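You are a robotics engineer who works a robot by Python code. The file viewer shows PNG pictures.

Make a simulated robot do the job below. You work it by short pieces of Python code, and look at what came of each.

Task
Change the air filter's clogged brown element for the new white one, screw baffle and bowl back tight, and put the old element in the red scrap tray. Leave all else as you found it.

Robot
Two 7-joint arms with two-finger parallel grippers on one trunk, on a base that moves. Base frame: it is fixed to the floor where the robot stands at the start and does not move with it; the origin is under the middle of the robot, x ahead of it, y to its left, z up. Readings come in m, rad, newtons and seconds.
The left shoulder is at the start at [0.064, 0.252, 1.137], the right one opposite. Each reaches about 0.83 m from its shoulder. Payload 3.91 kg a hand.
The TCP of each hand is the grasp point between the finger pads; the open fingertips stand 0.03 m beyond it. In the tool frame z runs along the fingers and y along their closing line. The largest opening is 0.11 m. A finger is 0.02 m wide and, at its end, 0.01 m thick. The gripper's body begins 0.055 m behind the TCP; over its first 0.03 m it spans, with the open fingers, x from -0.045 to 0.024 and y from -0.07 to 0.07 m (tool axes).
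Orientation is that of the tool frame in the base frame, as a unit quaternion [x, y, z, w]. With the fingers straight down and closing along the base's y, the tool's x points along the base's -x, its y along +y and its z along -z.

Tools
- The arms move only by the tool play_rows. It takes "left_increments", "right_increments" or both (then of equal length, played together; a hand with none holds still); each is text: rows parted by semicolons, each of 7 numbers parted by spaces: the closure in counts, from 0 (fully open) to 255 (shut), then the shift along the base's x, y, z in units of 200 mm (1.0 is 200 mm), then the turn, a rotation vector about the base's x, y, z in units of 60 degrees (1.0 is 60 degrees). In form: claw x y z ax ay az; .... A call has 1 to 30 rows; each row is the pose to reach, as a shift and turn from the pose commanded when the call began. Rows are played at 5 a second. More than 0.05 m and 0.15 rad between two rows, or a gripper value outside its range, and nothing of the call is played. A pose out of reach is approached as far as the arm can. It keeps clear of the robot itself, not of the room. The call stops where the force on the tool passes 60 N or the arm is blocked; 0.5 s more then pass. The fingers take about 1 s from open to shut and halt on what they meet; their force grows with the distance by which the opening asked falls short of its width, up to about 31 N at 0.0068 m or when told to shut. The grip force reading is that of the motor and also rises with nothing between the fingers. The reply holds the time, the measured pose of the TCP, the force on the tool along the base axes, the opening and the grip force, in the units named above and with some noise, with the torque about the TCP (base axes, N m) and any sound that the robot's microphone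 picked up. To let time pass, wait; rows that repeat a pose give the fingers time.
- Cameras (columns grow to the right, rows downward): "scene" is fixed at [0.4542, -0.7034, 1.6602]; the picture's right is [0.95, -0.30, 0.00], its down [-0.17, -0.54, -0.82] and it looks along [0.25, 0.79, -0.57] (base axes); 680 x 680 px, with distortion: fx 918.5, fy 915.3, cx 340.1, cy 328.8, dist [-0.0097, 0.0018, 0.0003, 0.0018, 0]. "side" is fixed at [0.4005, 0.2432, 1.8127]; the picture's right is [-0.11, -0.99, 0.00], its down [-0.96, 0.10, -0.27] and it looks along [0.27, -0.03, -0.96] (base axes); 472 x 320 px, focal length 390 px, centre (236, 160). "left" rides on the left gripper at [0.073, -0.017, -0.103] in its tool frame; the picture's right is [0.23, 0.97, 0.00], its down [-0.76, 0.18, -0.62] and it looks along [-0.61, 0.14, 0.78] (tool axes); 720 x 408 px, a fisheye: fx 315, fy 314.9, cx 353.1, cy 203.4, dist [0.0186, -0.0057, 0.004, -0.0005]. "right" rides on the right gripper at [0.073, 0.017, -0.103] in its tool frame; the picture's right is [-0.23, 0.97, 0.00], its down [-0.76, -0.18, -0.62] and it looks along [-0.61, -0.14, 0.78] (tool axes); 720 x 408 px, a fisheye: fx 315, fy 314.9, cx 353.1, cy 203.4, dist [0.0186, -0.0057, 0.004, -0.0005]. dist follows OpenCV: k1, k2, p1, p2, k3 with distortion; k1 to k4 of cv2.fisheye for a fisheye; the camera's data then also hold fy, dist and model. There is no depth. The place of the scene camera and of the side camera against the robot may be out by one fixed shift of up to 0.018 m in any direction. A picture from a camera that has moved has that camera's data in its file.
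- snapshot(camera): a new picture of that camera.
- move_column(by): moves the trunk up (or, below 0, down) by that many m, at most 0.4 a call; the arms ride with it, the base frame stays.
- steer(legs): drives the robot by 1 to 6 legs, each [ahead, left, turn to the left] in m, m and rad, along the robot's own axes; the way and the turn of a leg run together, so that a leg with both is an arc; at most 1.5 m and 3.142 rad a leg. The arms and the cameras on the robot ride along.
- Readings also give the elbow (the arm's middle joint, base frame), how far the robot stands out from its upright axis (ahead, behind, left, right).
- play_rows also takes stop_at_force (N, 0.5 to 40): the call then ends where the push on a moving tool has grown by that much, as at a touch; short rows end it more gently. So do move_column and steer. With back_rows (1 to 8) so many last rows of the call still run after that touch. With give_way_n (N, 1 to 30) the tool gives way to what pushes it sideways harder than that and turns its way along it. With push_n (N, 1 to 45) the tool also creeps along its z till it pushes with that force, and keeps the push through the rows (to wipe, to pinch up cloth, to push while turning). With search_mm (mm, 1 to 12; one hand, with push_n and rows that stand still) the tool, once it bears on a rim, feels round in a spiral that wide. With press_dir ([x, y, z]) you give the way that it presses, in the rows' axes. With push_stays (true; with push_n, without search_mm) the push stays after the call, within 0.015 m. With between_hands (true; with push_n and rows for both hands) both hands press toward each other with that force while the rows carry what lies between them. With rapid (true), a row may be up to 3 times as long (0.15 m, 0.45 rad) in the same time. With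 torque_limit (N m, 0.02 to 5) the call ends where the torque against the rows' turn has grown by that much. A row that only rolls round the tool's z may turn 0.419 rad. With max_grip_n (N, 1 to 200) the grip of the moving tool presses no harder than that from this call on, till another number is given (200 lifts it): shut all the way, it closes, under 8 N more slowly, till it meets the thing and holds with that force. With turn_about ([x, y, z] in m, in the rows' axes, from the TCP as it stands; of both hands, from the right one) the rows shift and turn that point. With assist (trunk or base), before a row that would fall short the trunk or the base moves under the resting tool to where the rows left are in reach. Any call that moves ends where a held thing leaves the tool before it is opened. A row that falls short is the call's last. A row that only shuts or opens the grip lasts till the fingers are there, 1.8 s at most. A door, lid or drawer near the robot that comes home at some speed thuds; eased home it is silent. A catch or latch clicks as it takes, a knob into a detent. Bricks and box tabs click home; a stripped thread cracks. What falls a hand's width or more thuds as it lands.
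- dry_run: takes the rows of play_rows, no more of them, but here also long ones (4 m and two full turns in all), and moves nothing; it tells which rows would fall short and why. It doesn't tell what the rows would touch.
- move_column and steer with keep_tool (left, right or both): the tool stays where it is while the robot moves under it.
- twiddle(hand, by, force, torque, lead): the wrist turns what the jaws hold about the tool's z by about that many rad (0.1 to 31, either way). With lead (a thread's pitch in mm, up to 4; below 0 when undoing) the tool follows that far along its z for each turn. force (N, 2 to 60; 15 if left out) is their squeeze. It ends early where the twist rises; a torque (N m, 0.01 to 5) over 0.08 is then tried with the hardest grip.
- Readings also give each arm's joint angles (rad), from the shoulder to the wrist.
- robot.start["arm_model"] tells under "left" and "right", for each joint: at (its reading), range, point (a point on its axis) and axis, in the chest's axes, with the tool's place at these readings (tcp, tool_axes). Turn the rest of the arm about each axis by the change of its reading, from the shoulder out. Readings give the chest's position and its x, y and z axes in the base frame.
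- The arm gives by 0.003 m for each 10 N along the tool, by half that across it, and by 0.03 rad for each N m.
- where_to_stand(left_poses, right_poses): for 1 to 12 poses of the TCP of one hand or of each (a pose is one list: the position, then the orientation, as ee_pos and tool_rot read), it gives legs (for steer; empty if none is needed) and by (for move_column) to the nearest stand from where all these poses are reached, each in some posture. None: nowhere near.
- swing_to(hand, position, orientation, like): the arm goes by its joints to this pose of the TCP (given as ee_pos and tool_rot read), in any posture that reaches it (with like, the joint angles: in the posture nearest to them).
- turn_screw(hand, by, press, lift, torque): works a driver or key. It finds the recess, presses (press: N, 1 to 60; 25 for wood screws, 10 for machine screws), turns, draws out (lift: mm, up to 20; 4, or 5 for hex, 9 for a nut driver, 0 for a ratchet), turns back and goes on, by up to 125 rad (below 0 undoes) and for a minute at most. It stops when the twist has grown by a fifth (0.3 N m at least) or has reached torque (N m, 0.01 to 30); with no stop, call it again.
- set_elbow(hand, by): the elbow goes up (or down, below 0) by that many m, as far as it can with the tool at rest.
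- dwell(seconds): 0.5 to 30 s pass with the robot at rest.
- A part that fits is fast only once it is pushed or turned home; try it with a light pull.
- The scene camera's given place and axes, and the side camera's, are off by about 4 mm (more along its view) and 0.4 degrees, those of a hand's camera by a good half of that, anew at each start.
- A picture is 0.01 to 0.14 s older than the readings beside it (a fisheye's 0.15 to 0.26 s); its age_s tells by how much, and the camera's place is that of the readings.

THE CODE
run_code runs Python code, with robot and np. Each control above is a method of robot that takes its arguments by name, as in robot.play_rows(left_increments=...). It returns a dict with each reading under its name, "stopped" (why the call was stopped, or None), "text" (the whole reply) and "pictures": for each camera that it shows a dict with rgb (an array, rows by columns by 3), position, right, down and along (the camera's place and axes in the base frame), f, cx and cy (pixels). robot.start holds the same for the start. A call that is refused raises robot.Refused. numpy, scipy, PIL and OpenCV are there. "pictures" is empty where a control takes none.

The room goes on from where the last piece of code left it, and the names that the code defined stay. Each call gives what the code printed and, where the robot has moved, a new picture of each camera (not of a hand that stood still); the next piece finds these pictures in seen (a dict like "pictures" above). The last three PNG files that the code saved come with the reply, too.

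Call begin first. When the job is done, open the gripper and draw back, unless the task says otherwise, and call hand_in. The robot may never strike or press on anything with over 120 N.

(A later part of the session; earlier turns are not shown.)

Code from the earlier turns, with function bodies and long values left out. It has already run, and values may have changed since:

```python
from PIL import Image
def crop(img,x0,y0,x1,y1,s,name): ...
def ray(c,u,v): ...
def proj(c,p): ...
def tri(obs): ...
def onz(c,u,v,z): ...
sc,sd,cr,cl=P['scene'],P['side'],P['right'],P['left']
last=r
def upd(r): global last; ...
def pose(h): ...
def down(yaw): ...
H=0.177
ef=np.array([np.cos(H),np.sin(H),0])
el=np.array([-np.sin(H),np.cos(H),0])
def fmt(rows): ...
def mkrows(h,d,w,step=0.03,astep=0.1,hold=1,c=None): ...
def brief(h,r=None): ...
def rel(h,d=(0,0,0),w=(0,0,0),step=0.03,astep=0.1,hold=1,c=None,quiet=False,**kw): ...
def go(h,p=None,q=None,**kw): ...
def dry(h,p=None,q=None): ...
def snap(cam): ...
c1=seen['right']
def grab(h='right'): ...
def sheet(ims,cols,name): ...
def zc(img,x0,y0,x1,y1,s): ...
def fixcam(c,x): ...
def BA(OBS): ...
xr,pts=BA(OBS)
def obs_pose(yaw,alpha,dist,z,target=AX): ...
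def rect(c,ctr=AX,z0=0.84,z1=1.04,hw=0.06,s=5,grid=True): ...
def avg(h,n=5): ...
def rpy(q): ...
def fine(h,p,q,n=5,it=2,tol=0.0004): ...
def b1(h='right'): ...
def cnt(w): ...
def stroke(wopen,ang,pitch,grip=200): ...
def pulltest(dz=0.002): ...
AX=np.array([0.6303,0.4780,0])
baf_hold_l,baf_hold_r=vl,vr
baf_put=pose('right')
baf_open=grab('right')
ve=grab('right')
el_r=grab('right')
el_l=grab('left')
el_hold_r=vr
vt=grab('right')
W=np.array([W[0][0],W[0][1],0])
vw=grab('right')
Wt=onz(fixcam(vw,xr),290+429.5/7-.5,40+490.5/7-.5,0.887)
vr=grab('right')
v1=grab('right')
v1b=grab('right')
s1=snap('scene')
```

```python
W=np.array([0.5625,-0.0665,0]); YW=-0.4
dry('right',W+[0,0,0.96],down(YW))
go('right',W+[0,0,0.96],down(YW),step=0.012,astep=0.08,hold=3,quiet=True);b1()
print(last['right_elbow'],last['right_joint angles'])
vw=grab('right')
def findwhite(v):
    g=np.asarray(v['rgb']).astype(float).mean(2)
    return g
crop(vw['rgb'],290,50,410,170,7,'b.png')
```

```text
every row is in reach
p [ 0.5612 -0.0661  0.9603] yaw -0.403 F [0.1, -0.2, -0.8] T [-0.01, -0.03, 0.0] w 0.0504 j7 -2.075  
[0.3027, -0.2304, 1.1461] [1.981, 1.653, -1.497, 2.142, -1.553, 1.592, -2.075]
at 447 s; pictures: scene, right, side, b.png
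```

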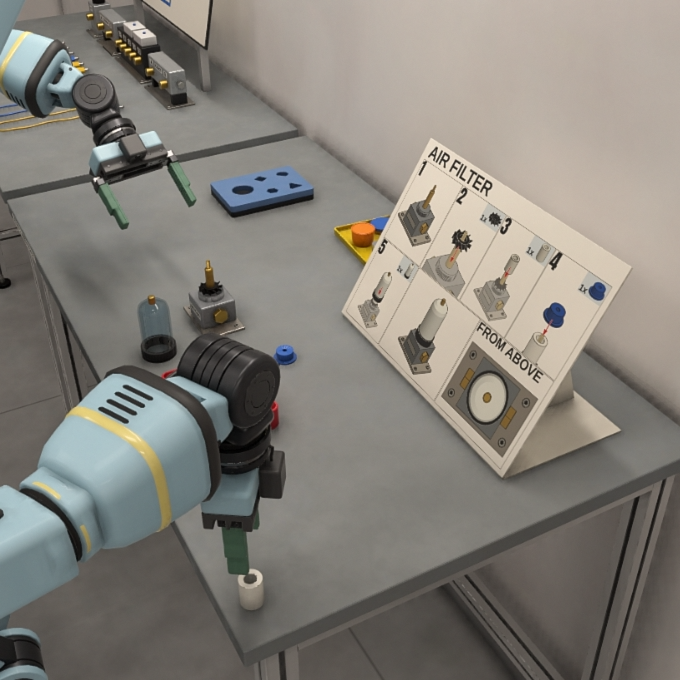

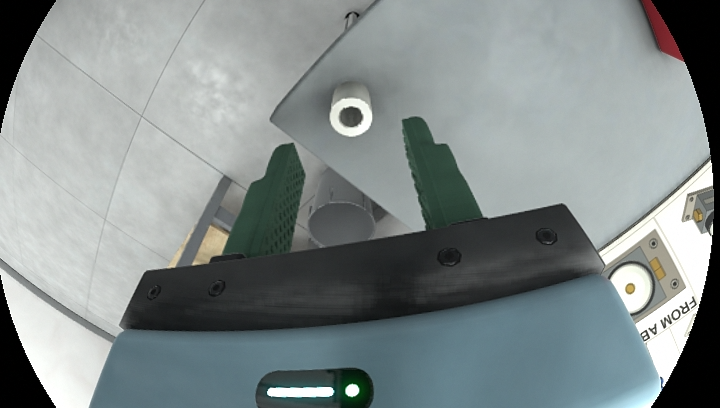

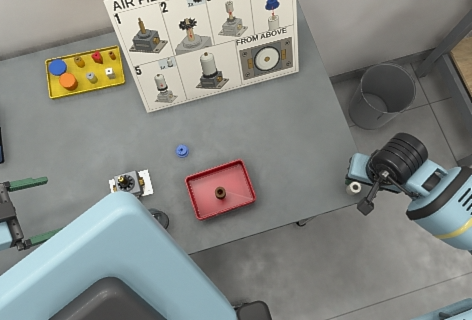

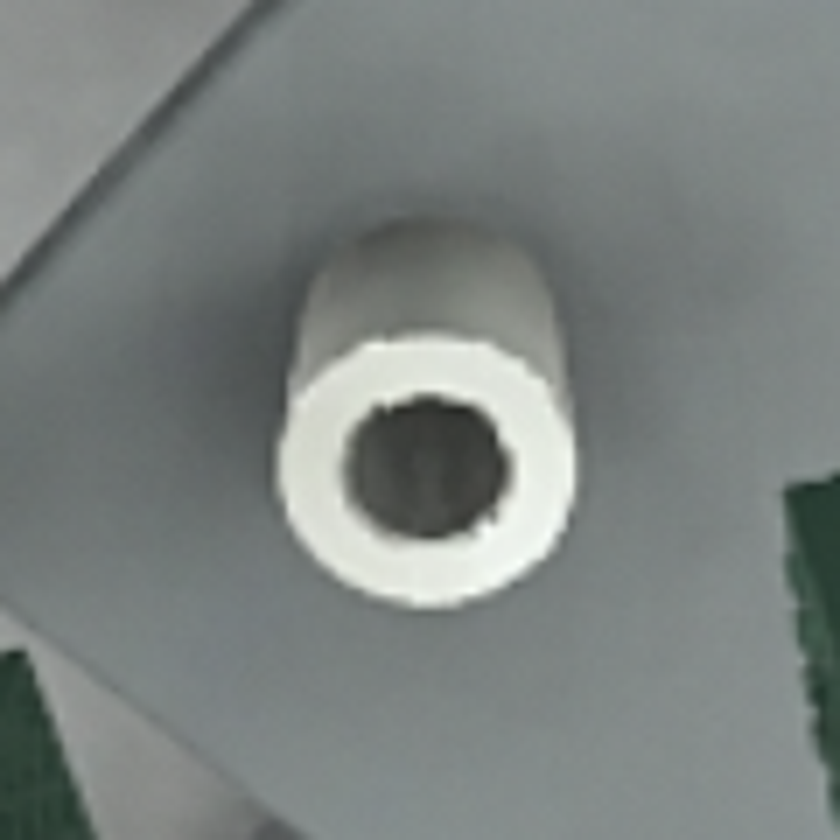

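```python
Wt=onz(fixcam(vw,xr),290+428/7-.5,50+470/7-.5,0.887);print(Wt)
rel('right',c=cnt(0.065),hold=2,quiet=True)
ims=[]
def whitecheck(v):
    u,w=proj(fixcam(v,xr),Wt)[0]
    g=np.asarray(v['rgb']).astype(float).mean(2)
    a=np.linspace(0,6.28,16,endpoint=False)
    ring=proj(fixcam(v,xr),Wt+0.010*np.stack([np.cos(a),np.sin(a),0*a],1))
    rv=[g[int(round(y)),int(round(x))] for x,y in ring]
    return np.mean(rv),np.min(rv),g[int(round(w)),int(round(u))]
for z in [0.935,0.915,0.896]:
    go('right',[Wt[0],Wt[1],z],down(YW),step=0.004,hold=2,stop_at_force=3,quiet=True);b1()
    vr=grab('right'); ck=whitecheck(vr); print(ck); ims.append(vr)
    if last['stopped'] or ck[0]-ck[2]<40: break
sheet([zc(v['rgb'],300,90,400,210,5) for v in (el_r,ims[-1])],2,'a.png')
```

```text
[ 0.5635 -0.0664  0.887 ]
p [ 0.564  -0.0664  0.9356] yaw -0.403 F [-0.3, 0.1, 1.0] T [-0.01, 0.02, 0.06] w 0.0654 j7 -2.082  
(np.float64(193.4375), np.float64(180.0), np.float64(49.666666666666664))
p [ 0.5637 -0.0661  0.9143] yaw -0.403 F [-0.2, 0.1, -0.9] T [-0.02, 0.0, -0.02] w 0.0654 j7 -2.079  
(np.float64(183.25), np.float64(166.0), np.float64(44.333333333333336))
p [ 0.5644 -0.0669  0.8953] yaw -0.399 F [0.5, -0.4, -0.5] T [0.01, -0.03, -0.03] w 0.0654 j7 -2.072  
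(np.float64(160.875), np.float64(130.0), np.float64(38.666666666666664))
at 454 s; pictures: scene, right, side, a.png
```

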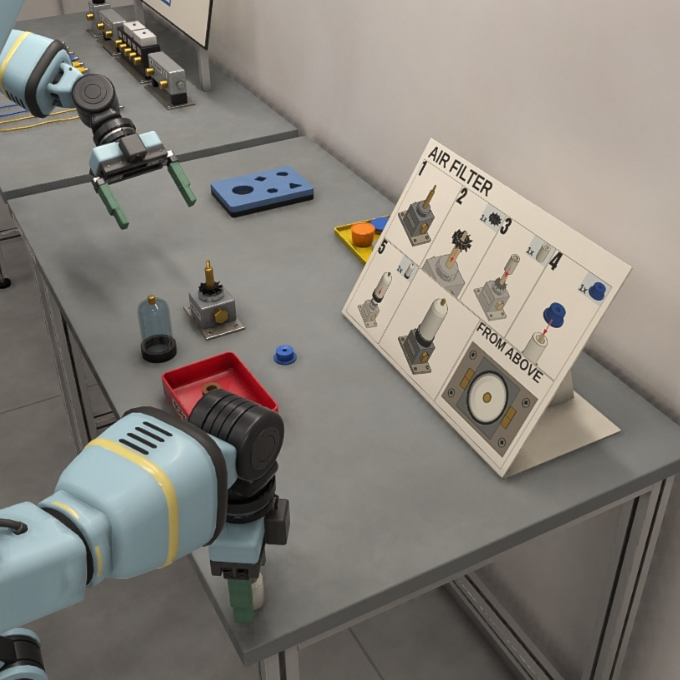

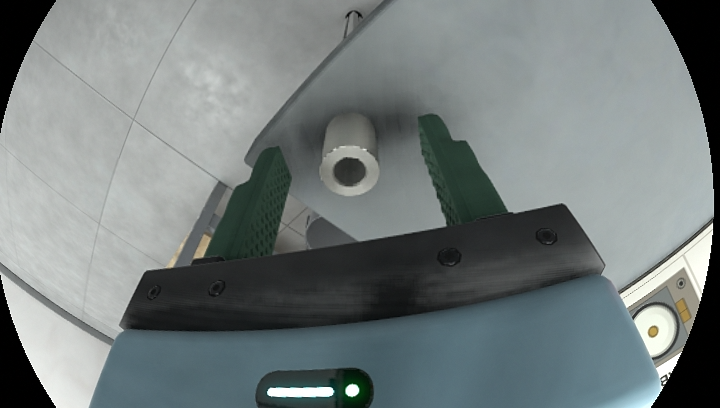

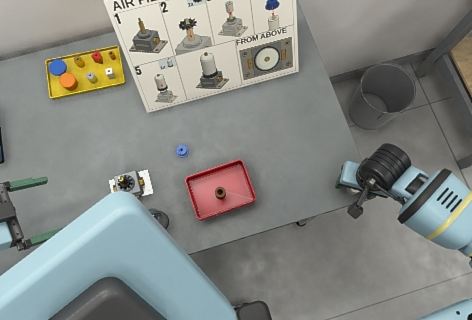

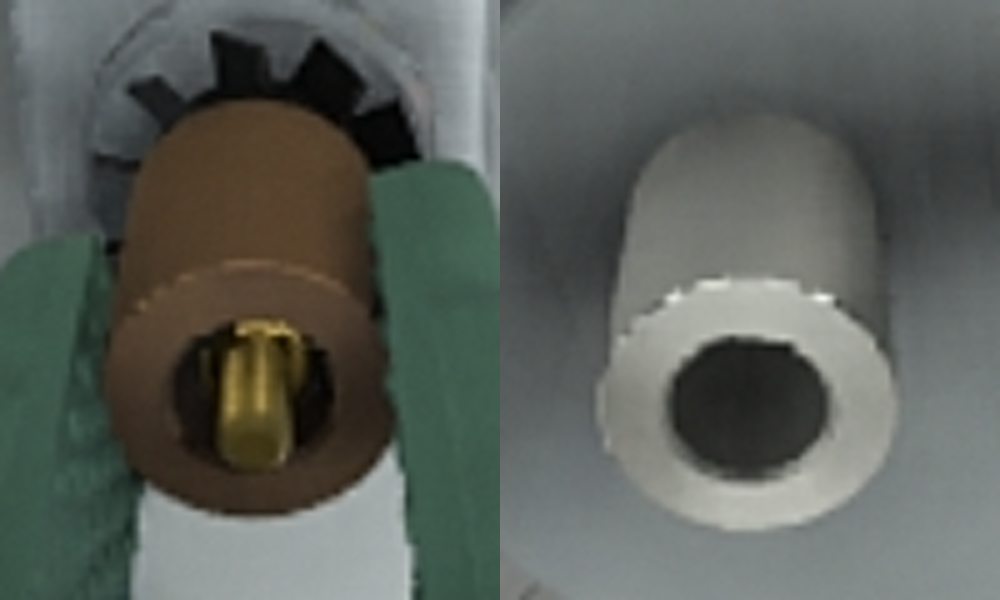

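```python
rel('right',c=cnt(0.035),hold=3,quiet=True)
rel('right',c=255,hold=6,max_grip_n=12,quiet=True);b1()
assert 0.022<last['right_grip_width']<0.028
rel('right',d=[0,0,0.03],step=0.005,hold=1,quiet=True);b1()
rel('right',d=[0,0,0.105],step=0.015,hold=1,quiet=True);b1()
dry('right',AX+[0,0,1.03],down(-1.2))
go('right',AX+[0,0,1.03],down(-1.2),step=0.025,astep=0.08,hold=3,quiet=True);b1()
print(last['right_elbow'],last['right_joint angles'])
go('right',AX+[0,0,1.012],down(-1.2),step=0.004,hold=3,stop_at_force=3,quiet=True);b1()
vl=grab('left');vr=grab('right')
Image.fromarray(rect(vl,hw=0.05,z0=0.89,z1=1.02,s=7)).save('a.png')
sheet([zc(v['rgb'],300,60,400,210,6) for v in (el_hold_r,vr)],2,'b.png')
```

```text
p [ 0.5644 -0.0669  0.8955] yaw -0.397 F [1.2, 0.3, 0.2] T [0.0, -0.01, 0.02] w 0.0249 j7 -2.072  
p [ 0.5635 -0.0661  0.9268] yaw -0.397 F [0.5, -0.5, 0.3] T [0.0, -0.01, 0.04] w 0.0249 j7 -2.08  
p [ 0.5622 -0.0675  1.0323] yaw -0.397 F [-0.2, -0.3, 0.4] T [0.02, -0.03, 0.02] w 0.0249 j7 -2.07  
every row is in reach
p [0.6307 0.4791 1.0283] yaw -1.198 F [0.3, 0.3, 0.0] T [-0.01, -0.01, 0.0] w 0.0249 j7 -0.497  
[0.5652, 0.1811, 1.1761] [2.136, 0.014, -1.464, 1.278, -1.506, 1.702, -0.497]
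p [0.6311 0.4773 1.0136] yaw -1.198 F [0.9, 0.2, -0.1] T [0.01, -0.02, -0.01] w 0.0249 j7 -0.497
at 470 s; pictures: scene, right, side, a.png, b.png
```

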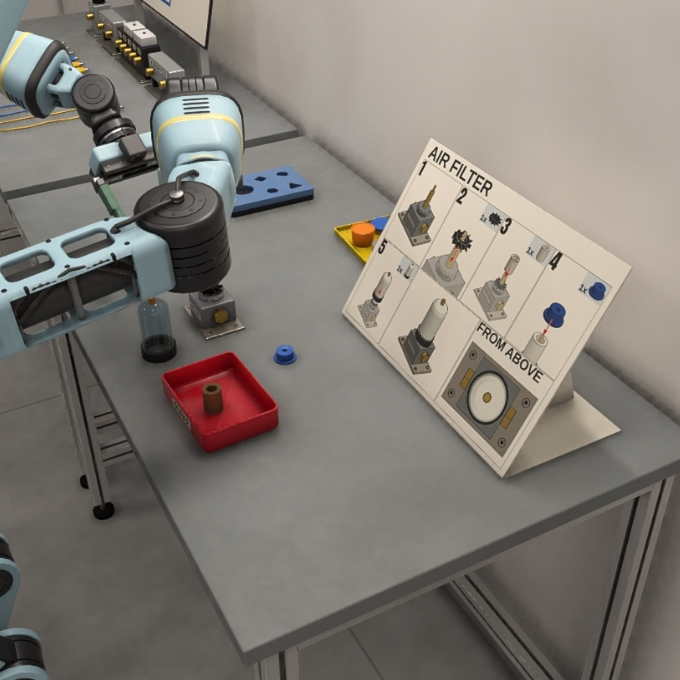

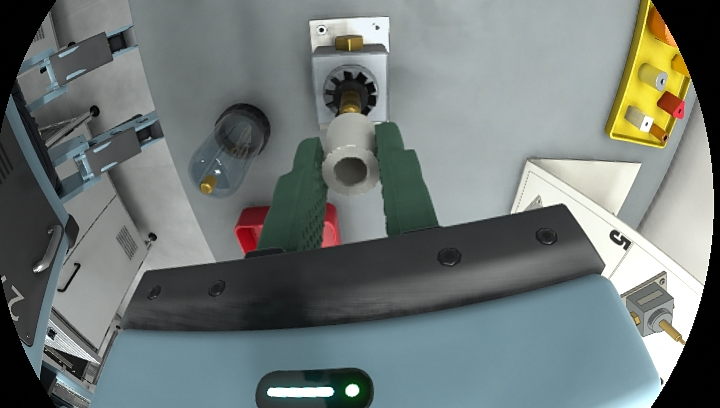

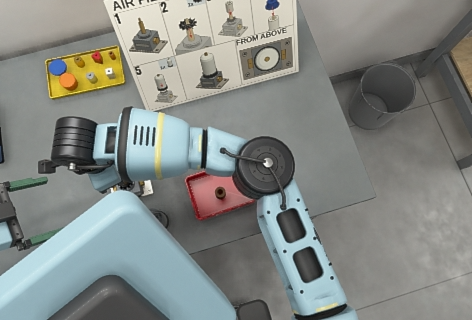

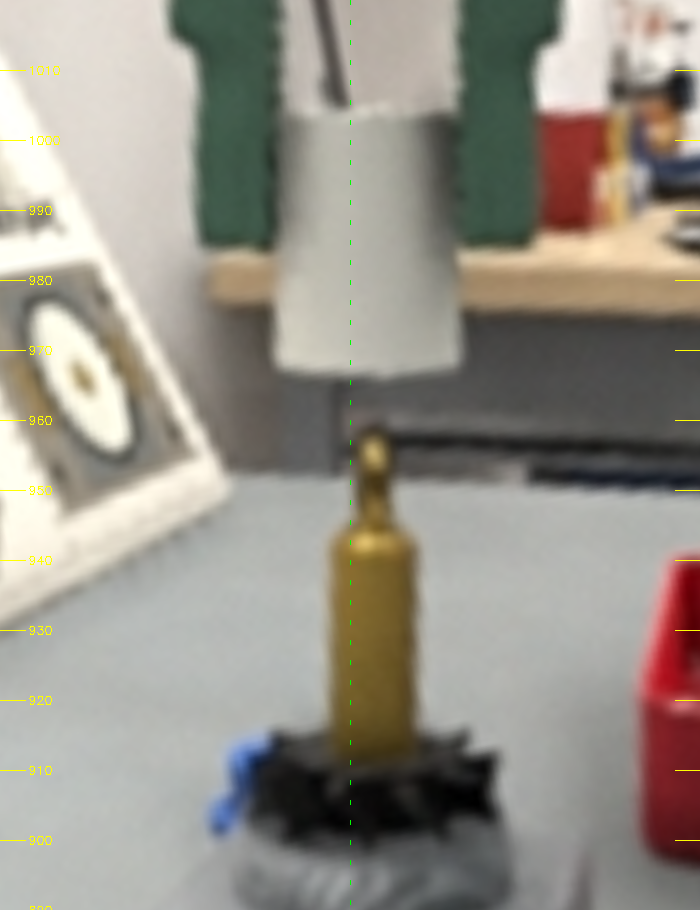

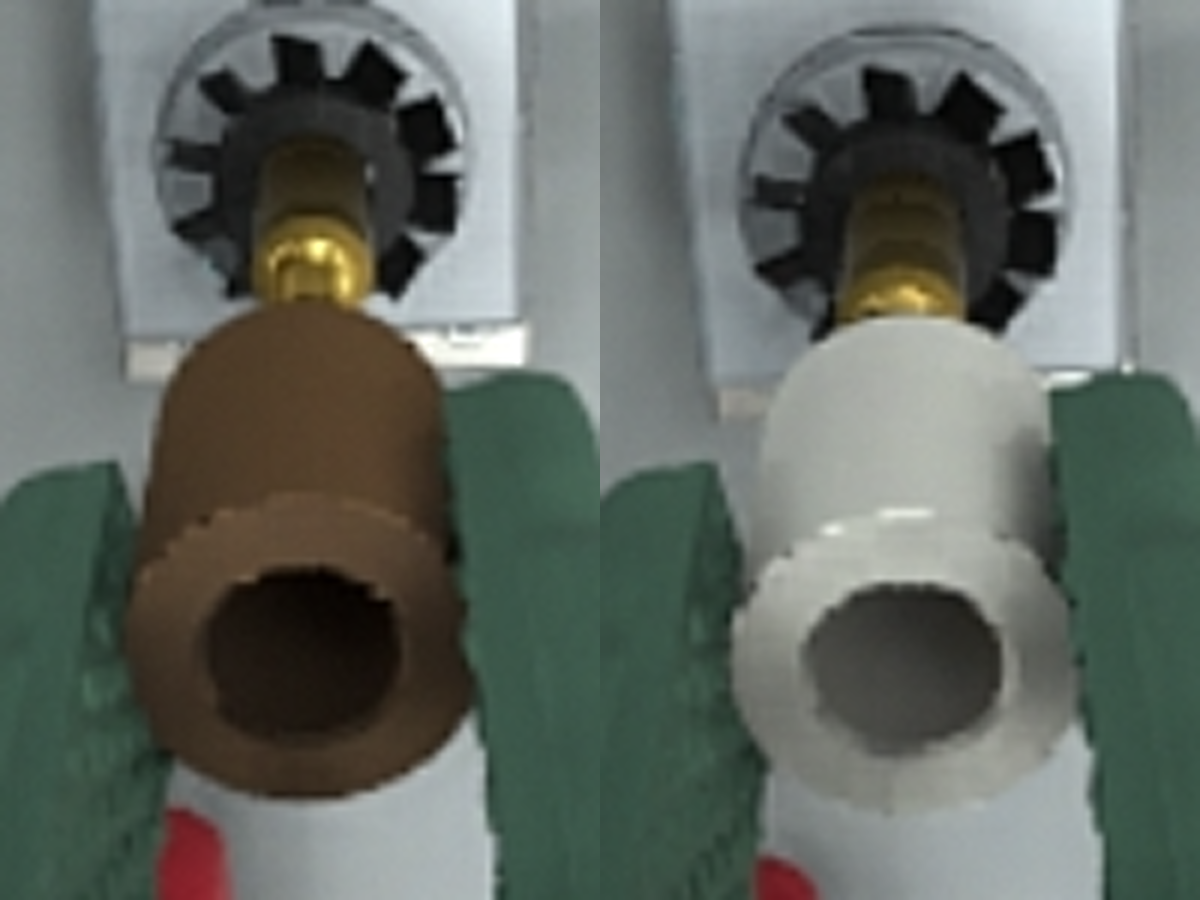

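```python
rel('right',d=[-0.001,0.0003,-0.004],step=0.002,hold=2,quiet=True);b1()
ims=[]
for dz in [0.014,0.014,0.018]:
    rel('right',d=[0,0,-dz],step=0.001,hold=2,stop_at_force=3,quiet=True);b1()
    st=last['stopped']
    ims.append((grab('left'),grab('right')))
    if st: break
sheet([rect(a,hw=0.03,z0=0.89,z1=1.0,s=7) for a,b in ims],3,'a.png')
sheet([zc(b['rgb'],310,90,390,210,5) for a,b in ims],3,'b.png')
```

```text
p [0.6301 0.477  1.0098] yaw -1.198 F [0.0, 0.0, 0.7] T [-0.01, -0.01, -0.04] w 0.0248 j7 -0.49  
p [0.6302 0.4779 0.9941] yaw -1.198 F [0.5, -0.9, 0.5] T [-0.02, -0.01, 0.0] w 0.0248 j7 -0.49  
p [0.6306 0.4778 0.982 ] yaw -1.198 F [-1.3, 1.7, 0.6] T [0.1, 0.04, 0.01] w 0.0248 j7 -0.489  
p [0.6296 0.4779 0.9629] yaw -1.198 F [0.0, 1.0, -0.5] T [0.02, -0.02, 0.04] w 0.0248 j7 -0.485 stopped in row 20 (right hand): the force on the tool changed by as much as was asked; the commanded pose now lies on the row's line, as far along as the tool got
at 486 s; pictures: scene, right, side, a.png, b.png
```

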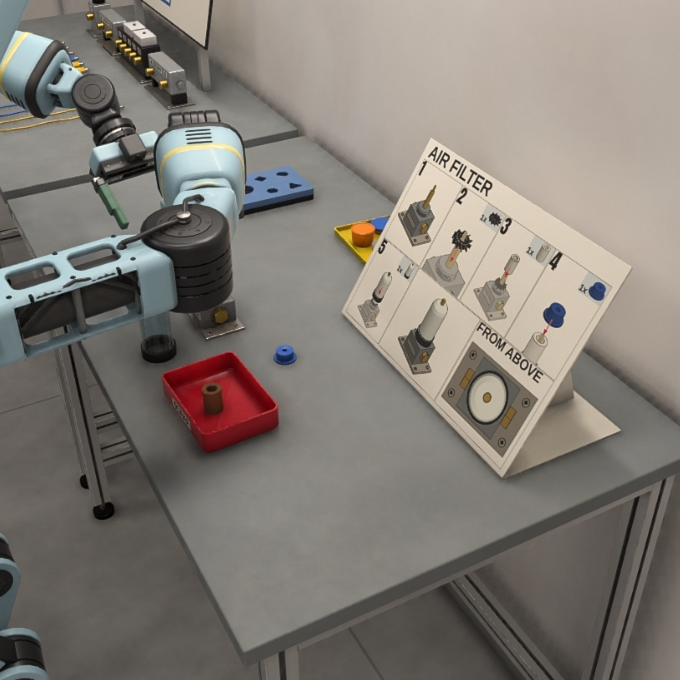

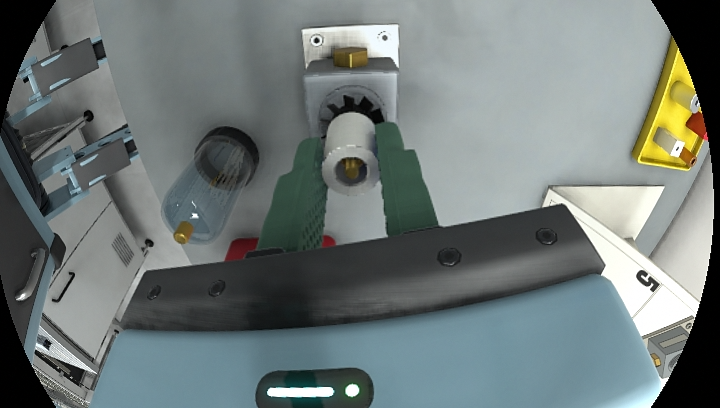

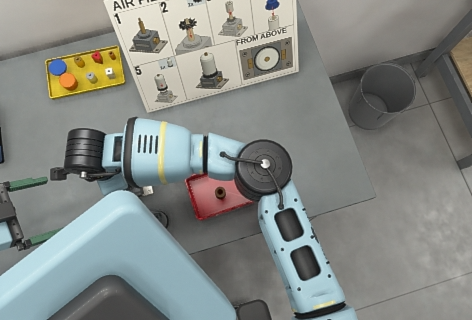

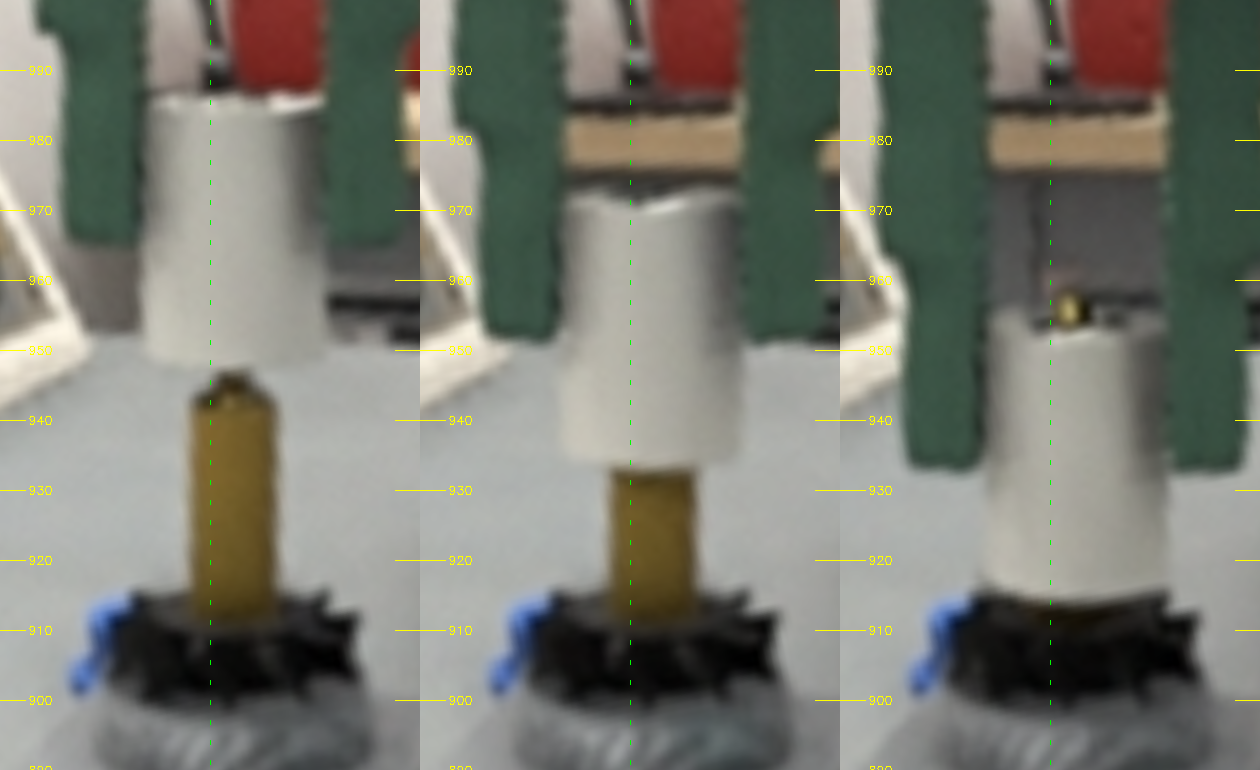

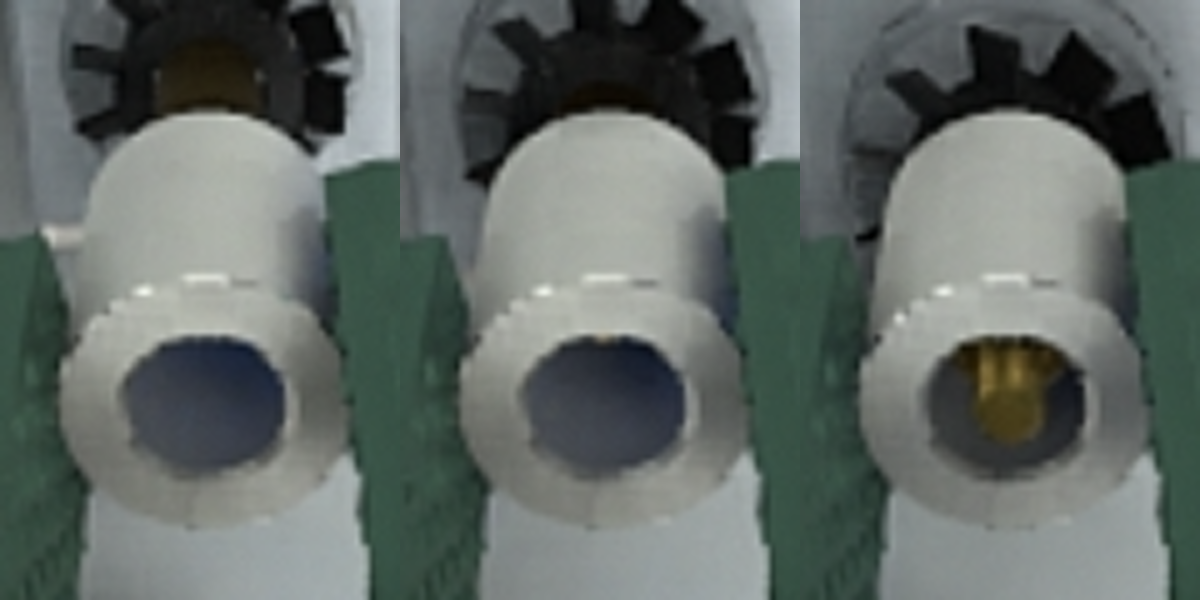

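```python
rel('right',d=[-0.0002,0.0006,0],hold=3,quiet=True);b1()
rel('right',d=[0,0,-0.009],step=0.0005,hold=2,stop_at_force=4,quiet=True);b1()
vl=grab('left');b1()
sheet([rect(a,hw=0.03,z0=0.89,z1=0.98,s=9) for a in (el_l,vl)],2,'a.png')
```

```text
p [0.6295 0.4779 0.9634] yaw -1.197 F [0.2, 0.5, -0.7] T [0.03, 0.02, 0.0] w 0.0248 j7 -0.485  
p [0.6301 0.4782 0.9596] yaw -1.197 F [0.1, 0.2, 1.1] T [0.0, -0.01, 0.01] w 0.0248 j7 -0.485 stopped in row 13 (right hand): the force on the tool changed by as much as was asked; the commanded pose now lies on the row's line, as far along as the tool got 
p [0.6301 0.4782 0.9596] yaw -1.197 F [-0.4, 0.9, -0.4] T [-0.02, 0.01, -0.04] w 0.0248 j7 -0.485
at 490 s; pictures: scene, right, side, a.png
```

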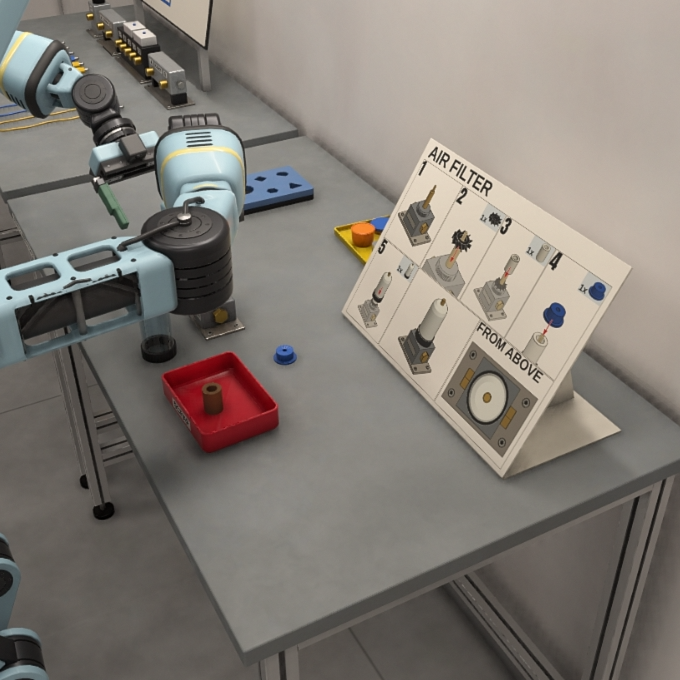

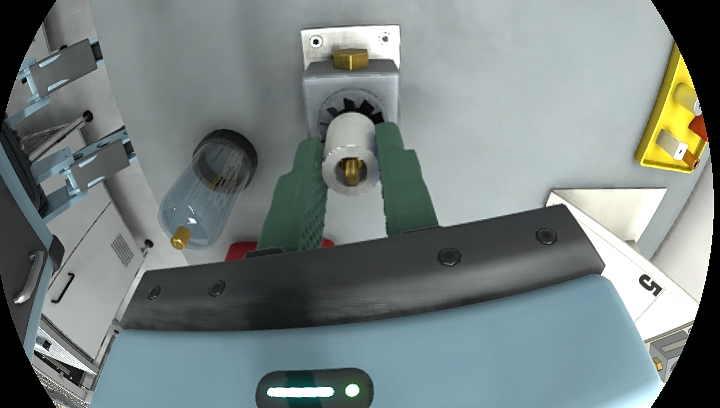

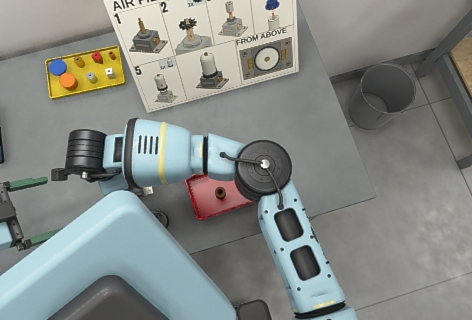

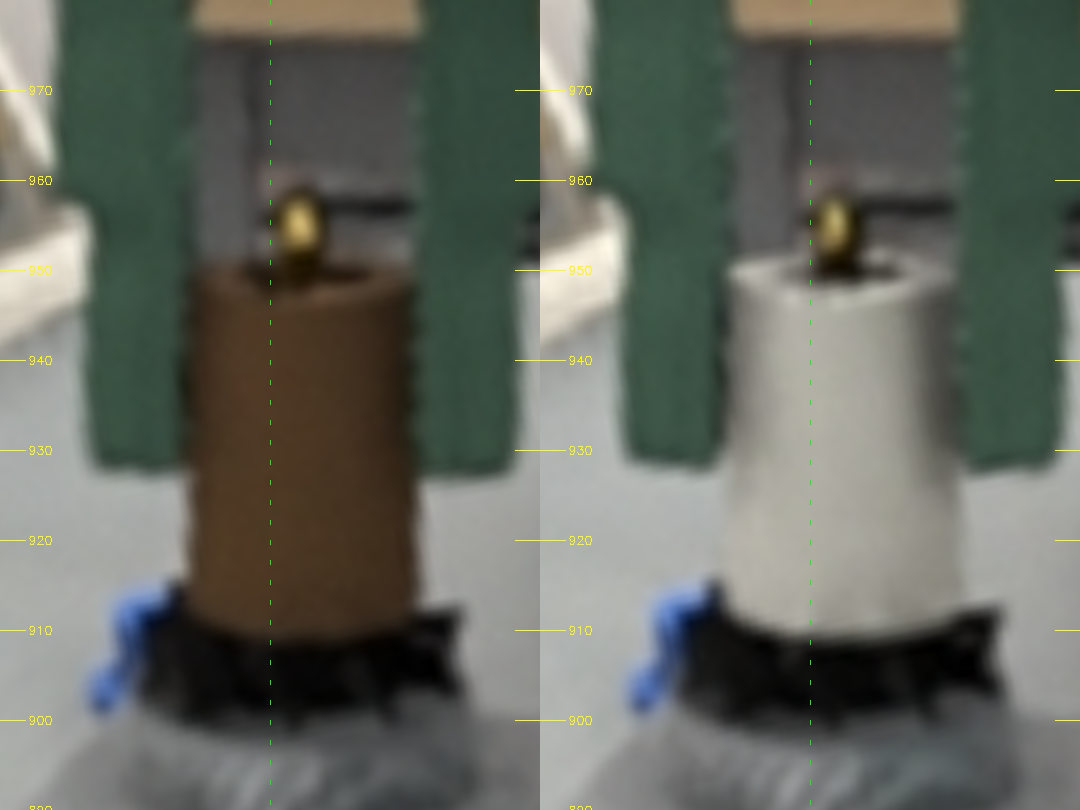

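```python
rel('right',c=cnt(0.045),hold=4,quiet=True);b1()
rel('right',d=[0,0,0.062],step=0.008,hold=2,quiet=True);b1()
vwz=grab('right')
B=baf_put[0]*[1,1,0]
go('right',B+[0,0,1.02],down(0.178),step=0.02,astep=0.12,hold=1,quiet=True);b1()
go('right',B+[0,0,0.925],down(0.178),step=0.012,hold=3,quiet=True);b1()
vb=grab('right')
print(proj(fixcam(vb,xr),B+[0,0,0.866]))
sheet([zc(vwz['rgb'],300,60,400,180,6),zc(vb['rgb'],300,60,400,180,6)],2,'a.png')
```

```text
p [0.6301 0.4781 0.9596] yaw -1.197 F [-0.3, -0.6, 0.0] T [0.02, 0.03, -0.02] w 0.0448 j7 -0.485  
p [0.629  0.4784 1.0217] yaw -1.197 F [0.5, -0.6, 0.2] T [0.02, 0.0, 0.01] w 0.0448 j7 -0.492  
p [0.7114 0.3449 1.0201] yaw 0.178 F [0.2, -0.6, 0.2] T [0.01, 0.0, -0.02] w 0.0448 j7 -2.117  
p [0.7111 0.3448 0.9245] yaw 0.176 F [-0.2, -0.1, -0.5] T [0.0, -0.02, 0.01] w 0.0448 j7 -2.114  
[[350.1817 126.3982]]
at 500 s; pictures: scene, right, side, a.png
```

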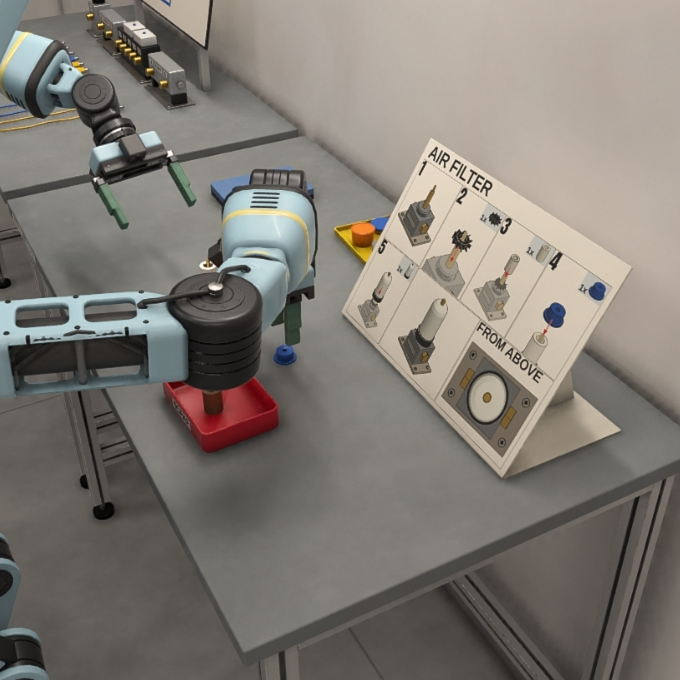

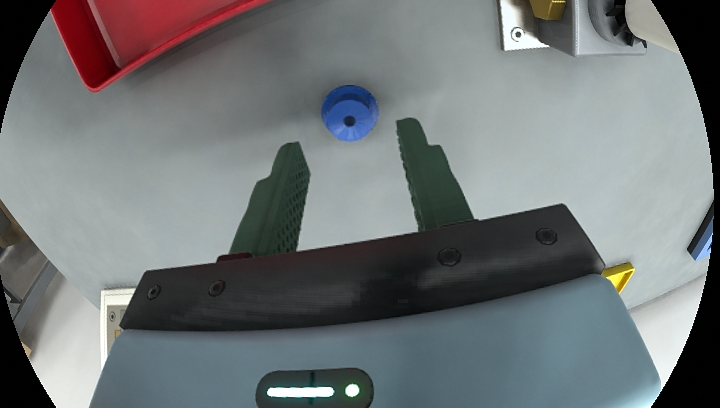

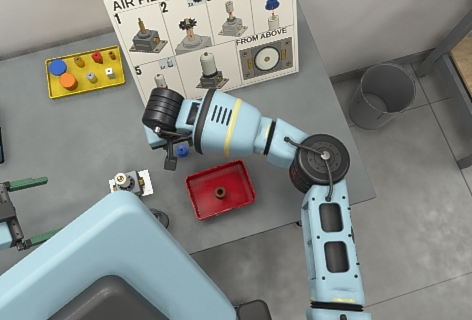

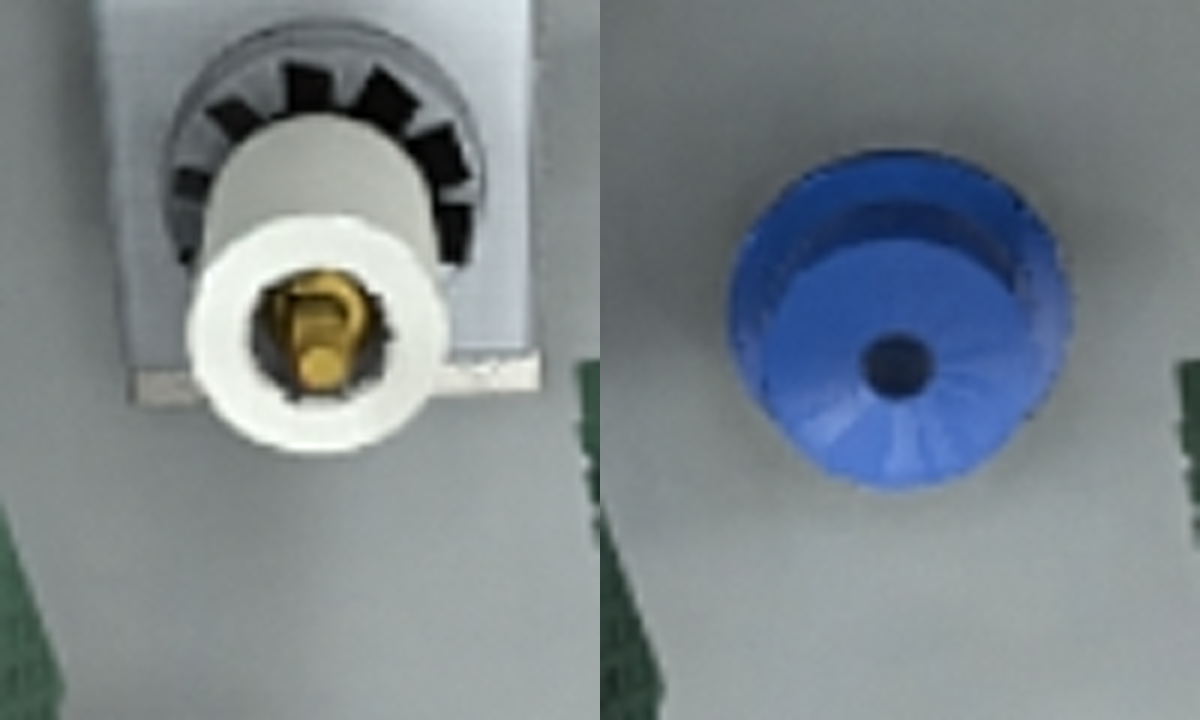

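```python
def hole(v,guess=(350,159),rad=9):
    im=np.asarray(v['rgb']).astype(float); x0,y0=int(guess[0])-rad,int(guess[1])-rad
    p=im[y0:y0+2*rad+1,x0:x0+2*rad+1,2]
    th=(np.percentile(p,10)+np.percentile(p,70))/2
    w=np.clip(th-p,0,None); w=np.minimum(w,w.max()*0.5); Y,X=np.mgrid[0:2*rad+1,0:2*rad+1]
    return np.array([x0+(w*X).sum()/w.sum(),y0+(w*Y).sum()/w.sum()])
print('held',hole(baf_hold_r),'after release',hole(baf_open),'now',hole(vb,(349,121)))
print(onz(fixcam(baf_open,xr),*hole(baf_open),0.866),onz(fixcam(vb,xr),*hole(vb,(349,121)),0.866))
go('right',B+[0,0,0.8845],down(0.178),step=0.003,hold=3,stop_at_force=3,quiet=True);b1()
vb2=grab('right'); print(hole(vb2,rad=11))
sheet([zc(v['rgb'],305,100,395,200,5) for v in (baf_hold_r,baf_open,vb2)],3,'a.png')
```

```text
held [350.4134 158.8265] after release [350.1778 158.6487] now [349.079 120.495]
[0.7098 0.3458 0.866 ] [0.7075 0.3446 0.866 ]
p [0.7122 0.3458 0.8841] yaw 0.176 F [0.9, -0.2, -0.2] T [-0.01, 0.03, -0.01] w 0.0448 j7 -2.124  
[349.5677 155.0324]
at 504 s; pictures: scene, right, side, a.png
```

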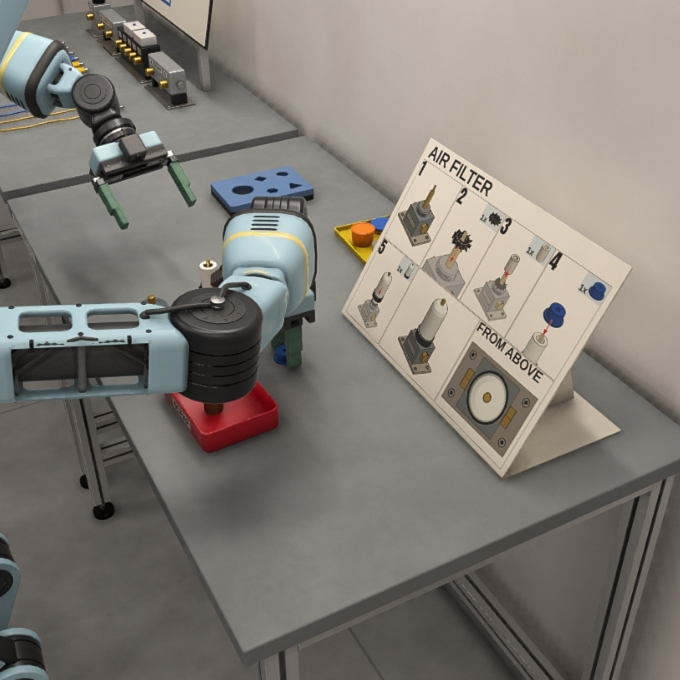

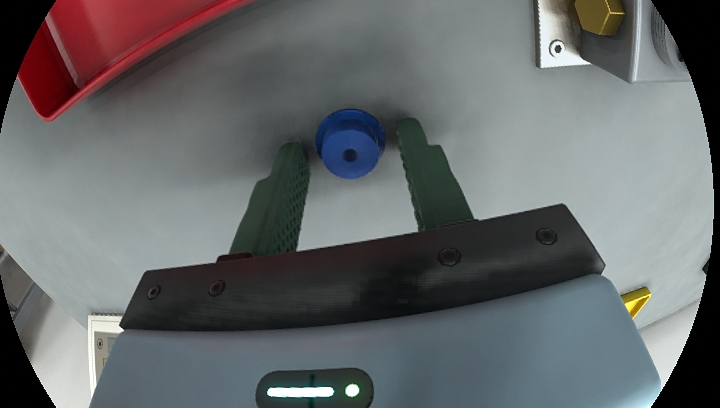

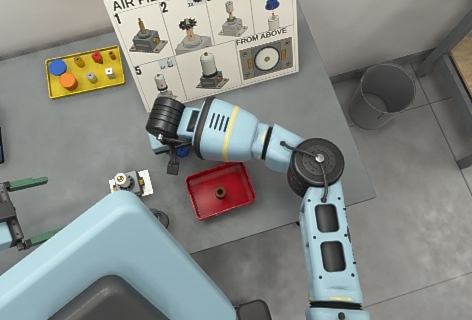

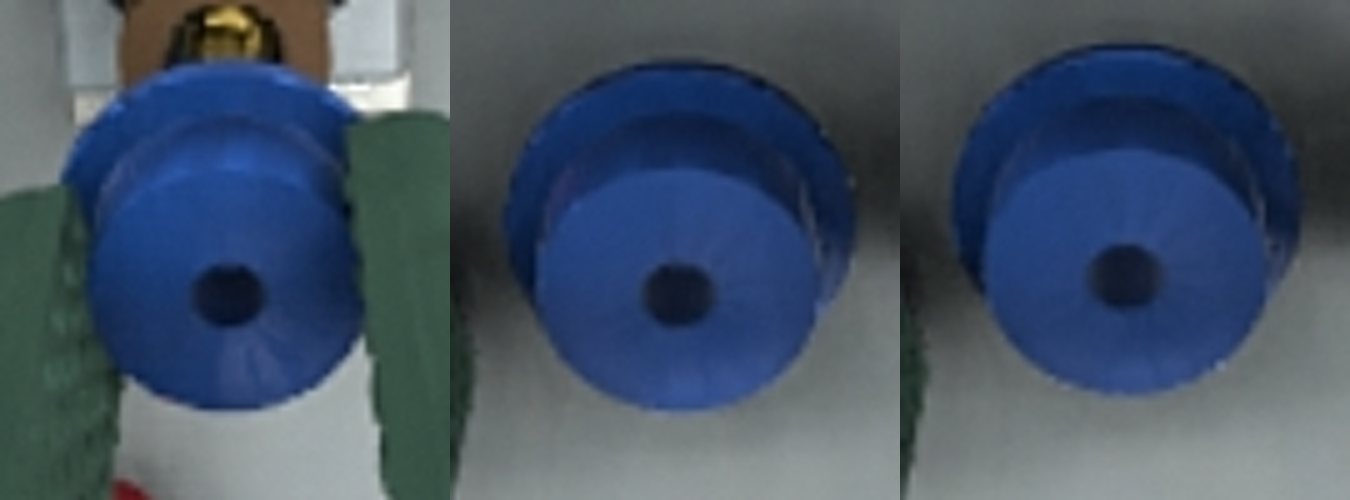

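```python
hv=hole(vb2,rad=11)
for i in range(4):
    ev=158.0-hv[1]; eu=350.3-hv[0]
    if abs(ev)<0.7 and abs(eu)<1.5: break
    rel('right',d=-ef*ev/1.93/1000*0.9-el*eu/2.2/1000*0.8,hold=3,quiet=True);b1()
    vb2=grab('right'); hv=hole(vb2,rad=11); print(hv)
rel('right',c=255,hold=7,max_grip_n=10,quiet=True);b1()
rel('right',c=255,hold=3,max_grip_n=200,quiet=True);b1()
rel('right',d=[0,0,0.02],step=0.004,hold=2,quiet=True);b1()
vb3=grab('right');print(hole(vb3))
sheet([zc(v['rgb'],305,100,395,200,6) for v in (baf_hold_r,vb3)],2,'a.png')
```

```text
p [0.7099 0.3453 0.8854] yaw 0.176 F [-0.1, 0.3, -0.1] T [0.0, -0.02, 0.02] w 0.0448 j7 -2.114  
[350.7262 158.9218]
p [0.7102 0.3461 0.8847] yaw 0.176 F [0.0, 0.3, 0.0] T [-0.02, 0.01, 0.02] w 0.0448 j7 -2.115  
[350.0095 157.7325]
p [0.7102 0.346  0.8846] yaw 0.176 F [0.4, 0.4, 0.8] T [-0.02, 0.04, -0.01] w 0.0248 j7 -2.115  
p [0.7102 0.346  0.8846] yaw 0.176 F [-0.5, 0.1, -0.3] T [-0.01, 0.0, 0.01] w 0.0246 j7 -2.115  
p [0.7095 0.3446 0.9042] yaw 0.176 F [-0.1, -0.4, -0.4] T [-0.02, 0.0, 0.01] w 0.0246 j7 -2.11  
[350.346  157.7651]
at 513 s; pictures: scene, right, side, a.png
```

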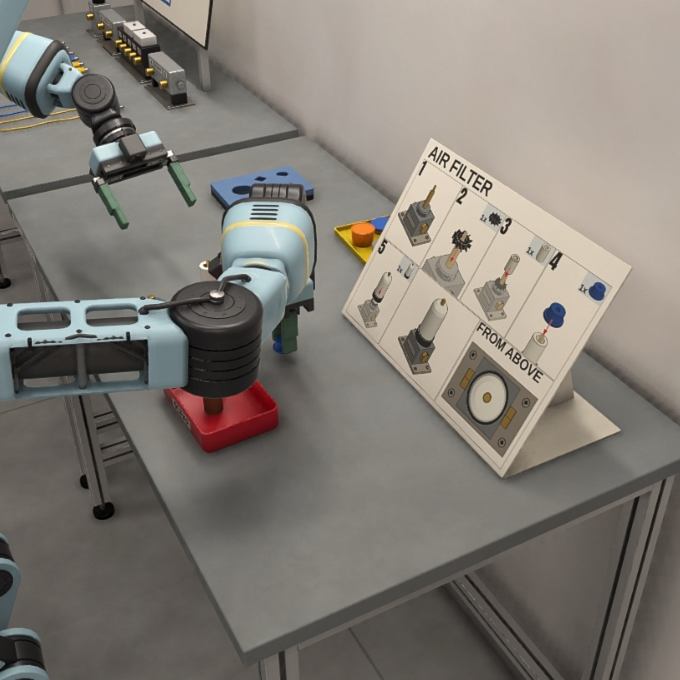

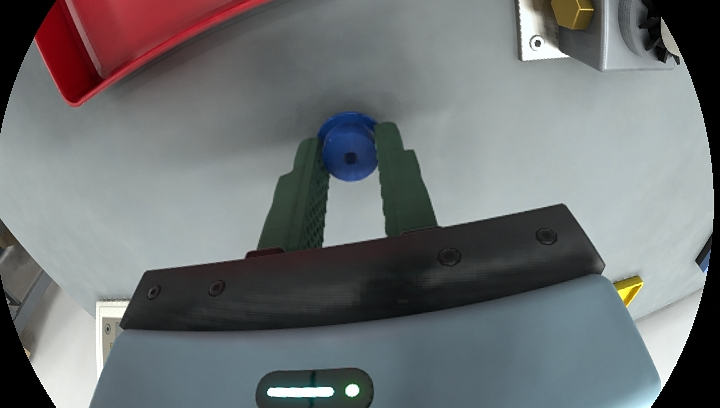

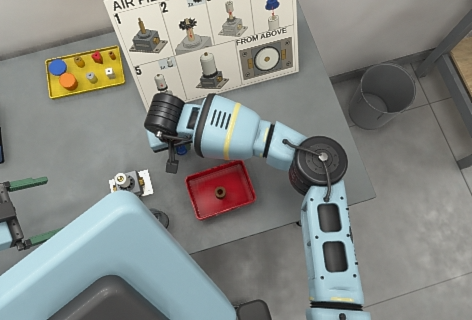

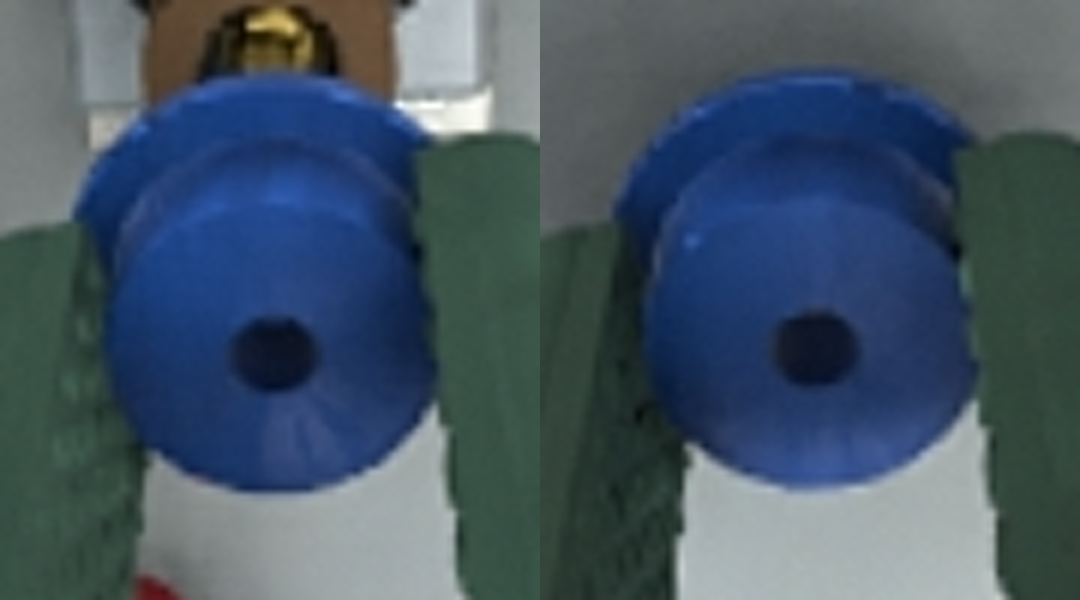

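```python
rel('right',d=[0,0,0.115],step=0.02,hold=1,quiet=True);b1()
go('right',AX+[0,0,1.02],down(0.6),step=0.015,astep=0.1,hold=3,quiet=True);b1()
go('right',AX+[0,0,0.997],down(0.6),step=0.003,hold=3,stop_at_force=3,quiet=True);brief('right')
vl=grab('left');vr=grab('right')
Image.fromarray(rect(vl,hw=0.035,z0=0.92,z1=1.0,s=11)).save('a.png')
crop(vr['rgb'],290,50,410,200,6,'b.png')
```

```text
p [0.7101 0.3458 1.0212] yaw 0.176 F [-0.4, -0.7, -0.4] T [0.02, -0.03, 0.02] w 0.0246 j7 -2.11  
p [0.6306 0.4773 1.0173] yaw 0.601 F [0.5, 0.7, -0.4] T [0.01, -0.01, -0.02] w 0.0246 j7 -2.29  
right t 519.6 p [0.6307 0.4789 0.9978] rpy [0.0025 0.0013 0.6011] F [0.6, 0.5, -0.1] T [-0.01, 0.0, -0.01] w 0.0246 g 29.5 j7 -2.292 stop None
    ["right joints allow a turn about the tool's z of: [5.236, -0.698]"]
at 521 s; pictures: scene, right, side, a.png, b.png
```

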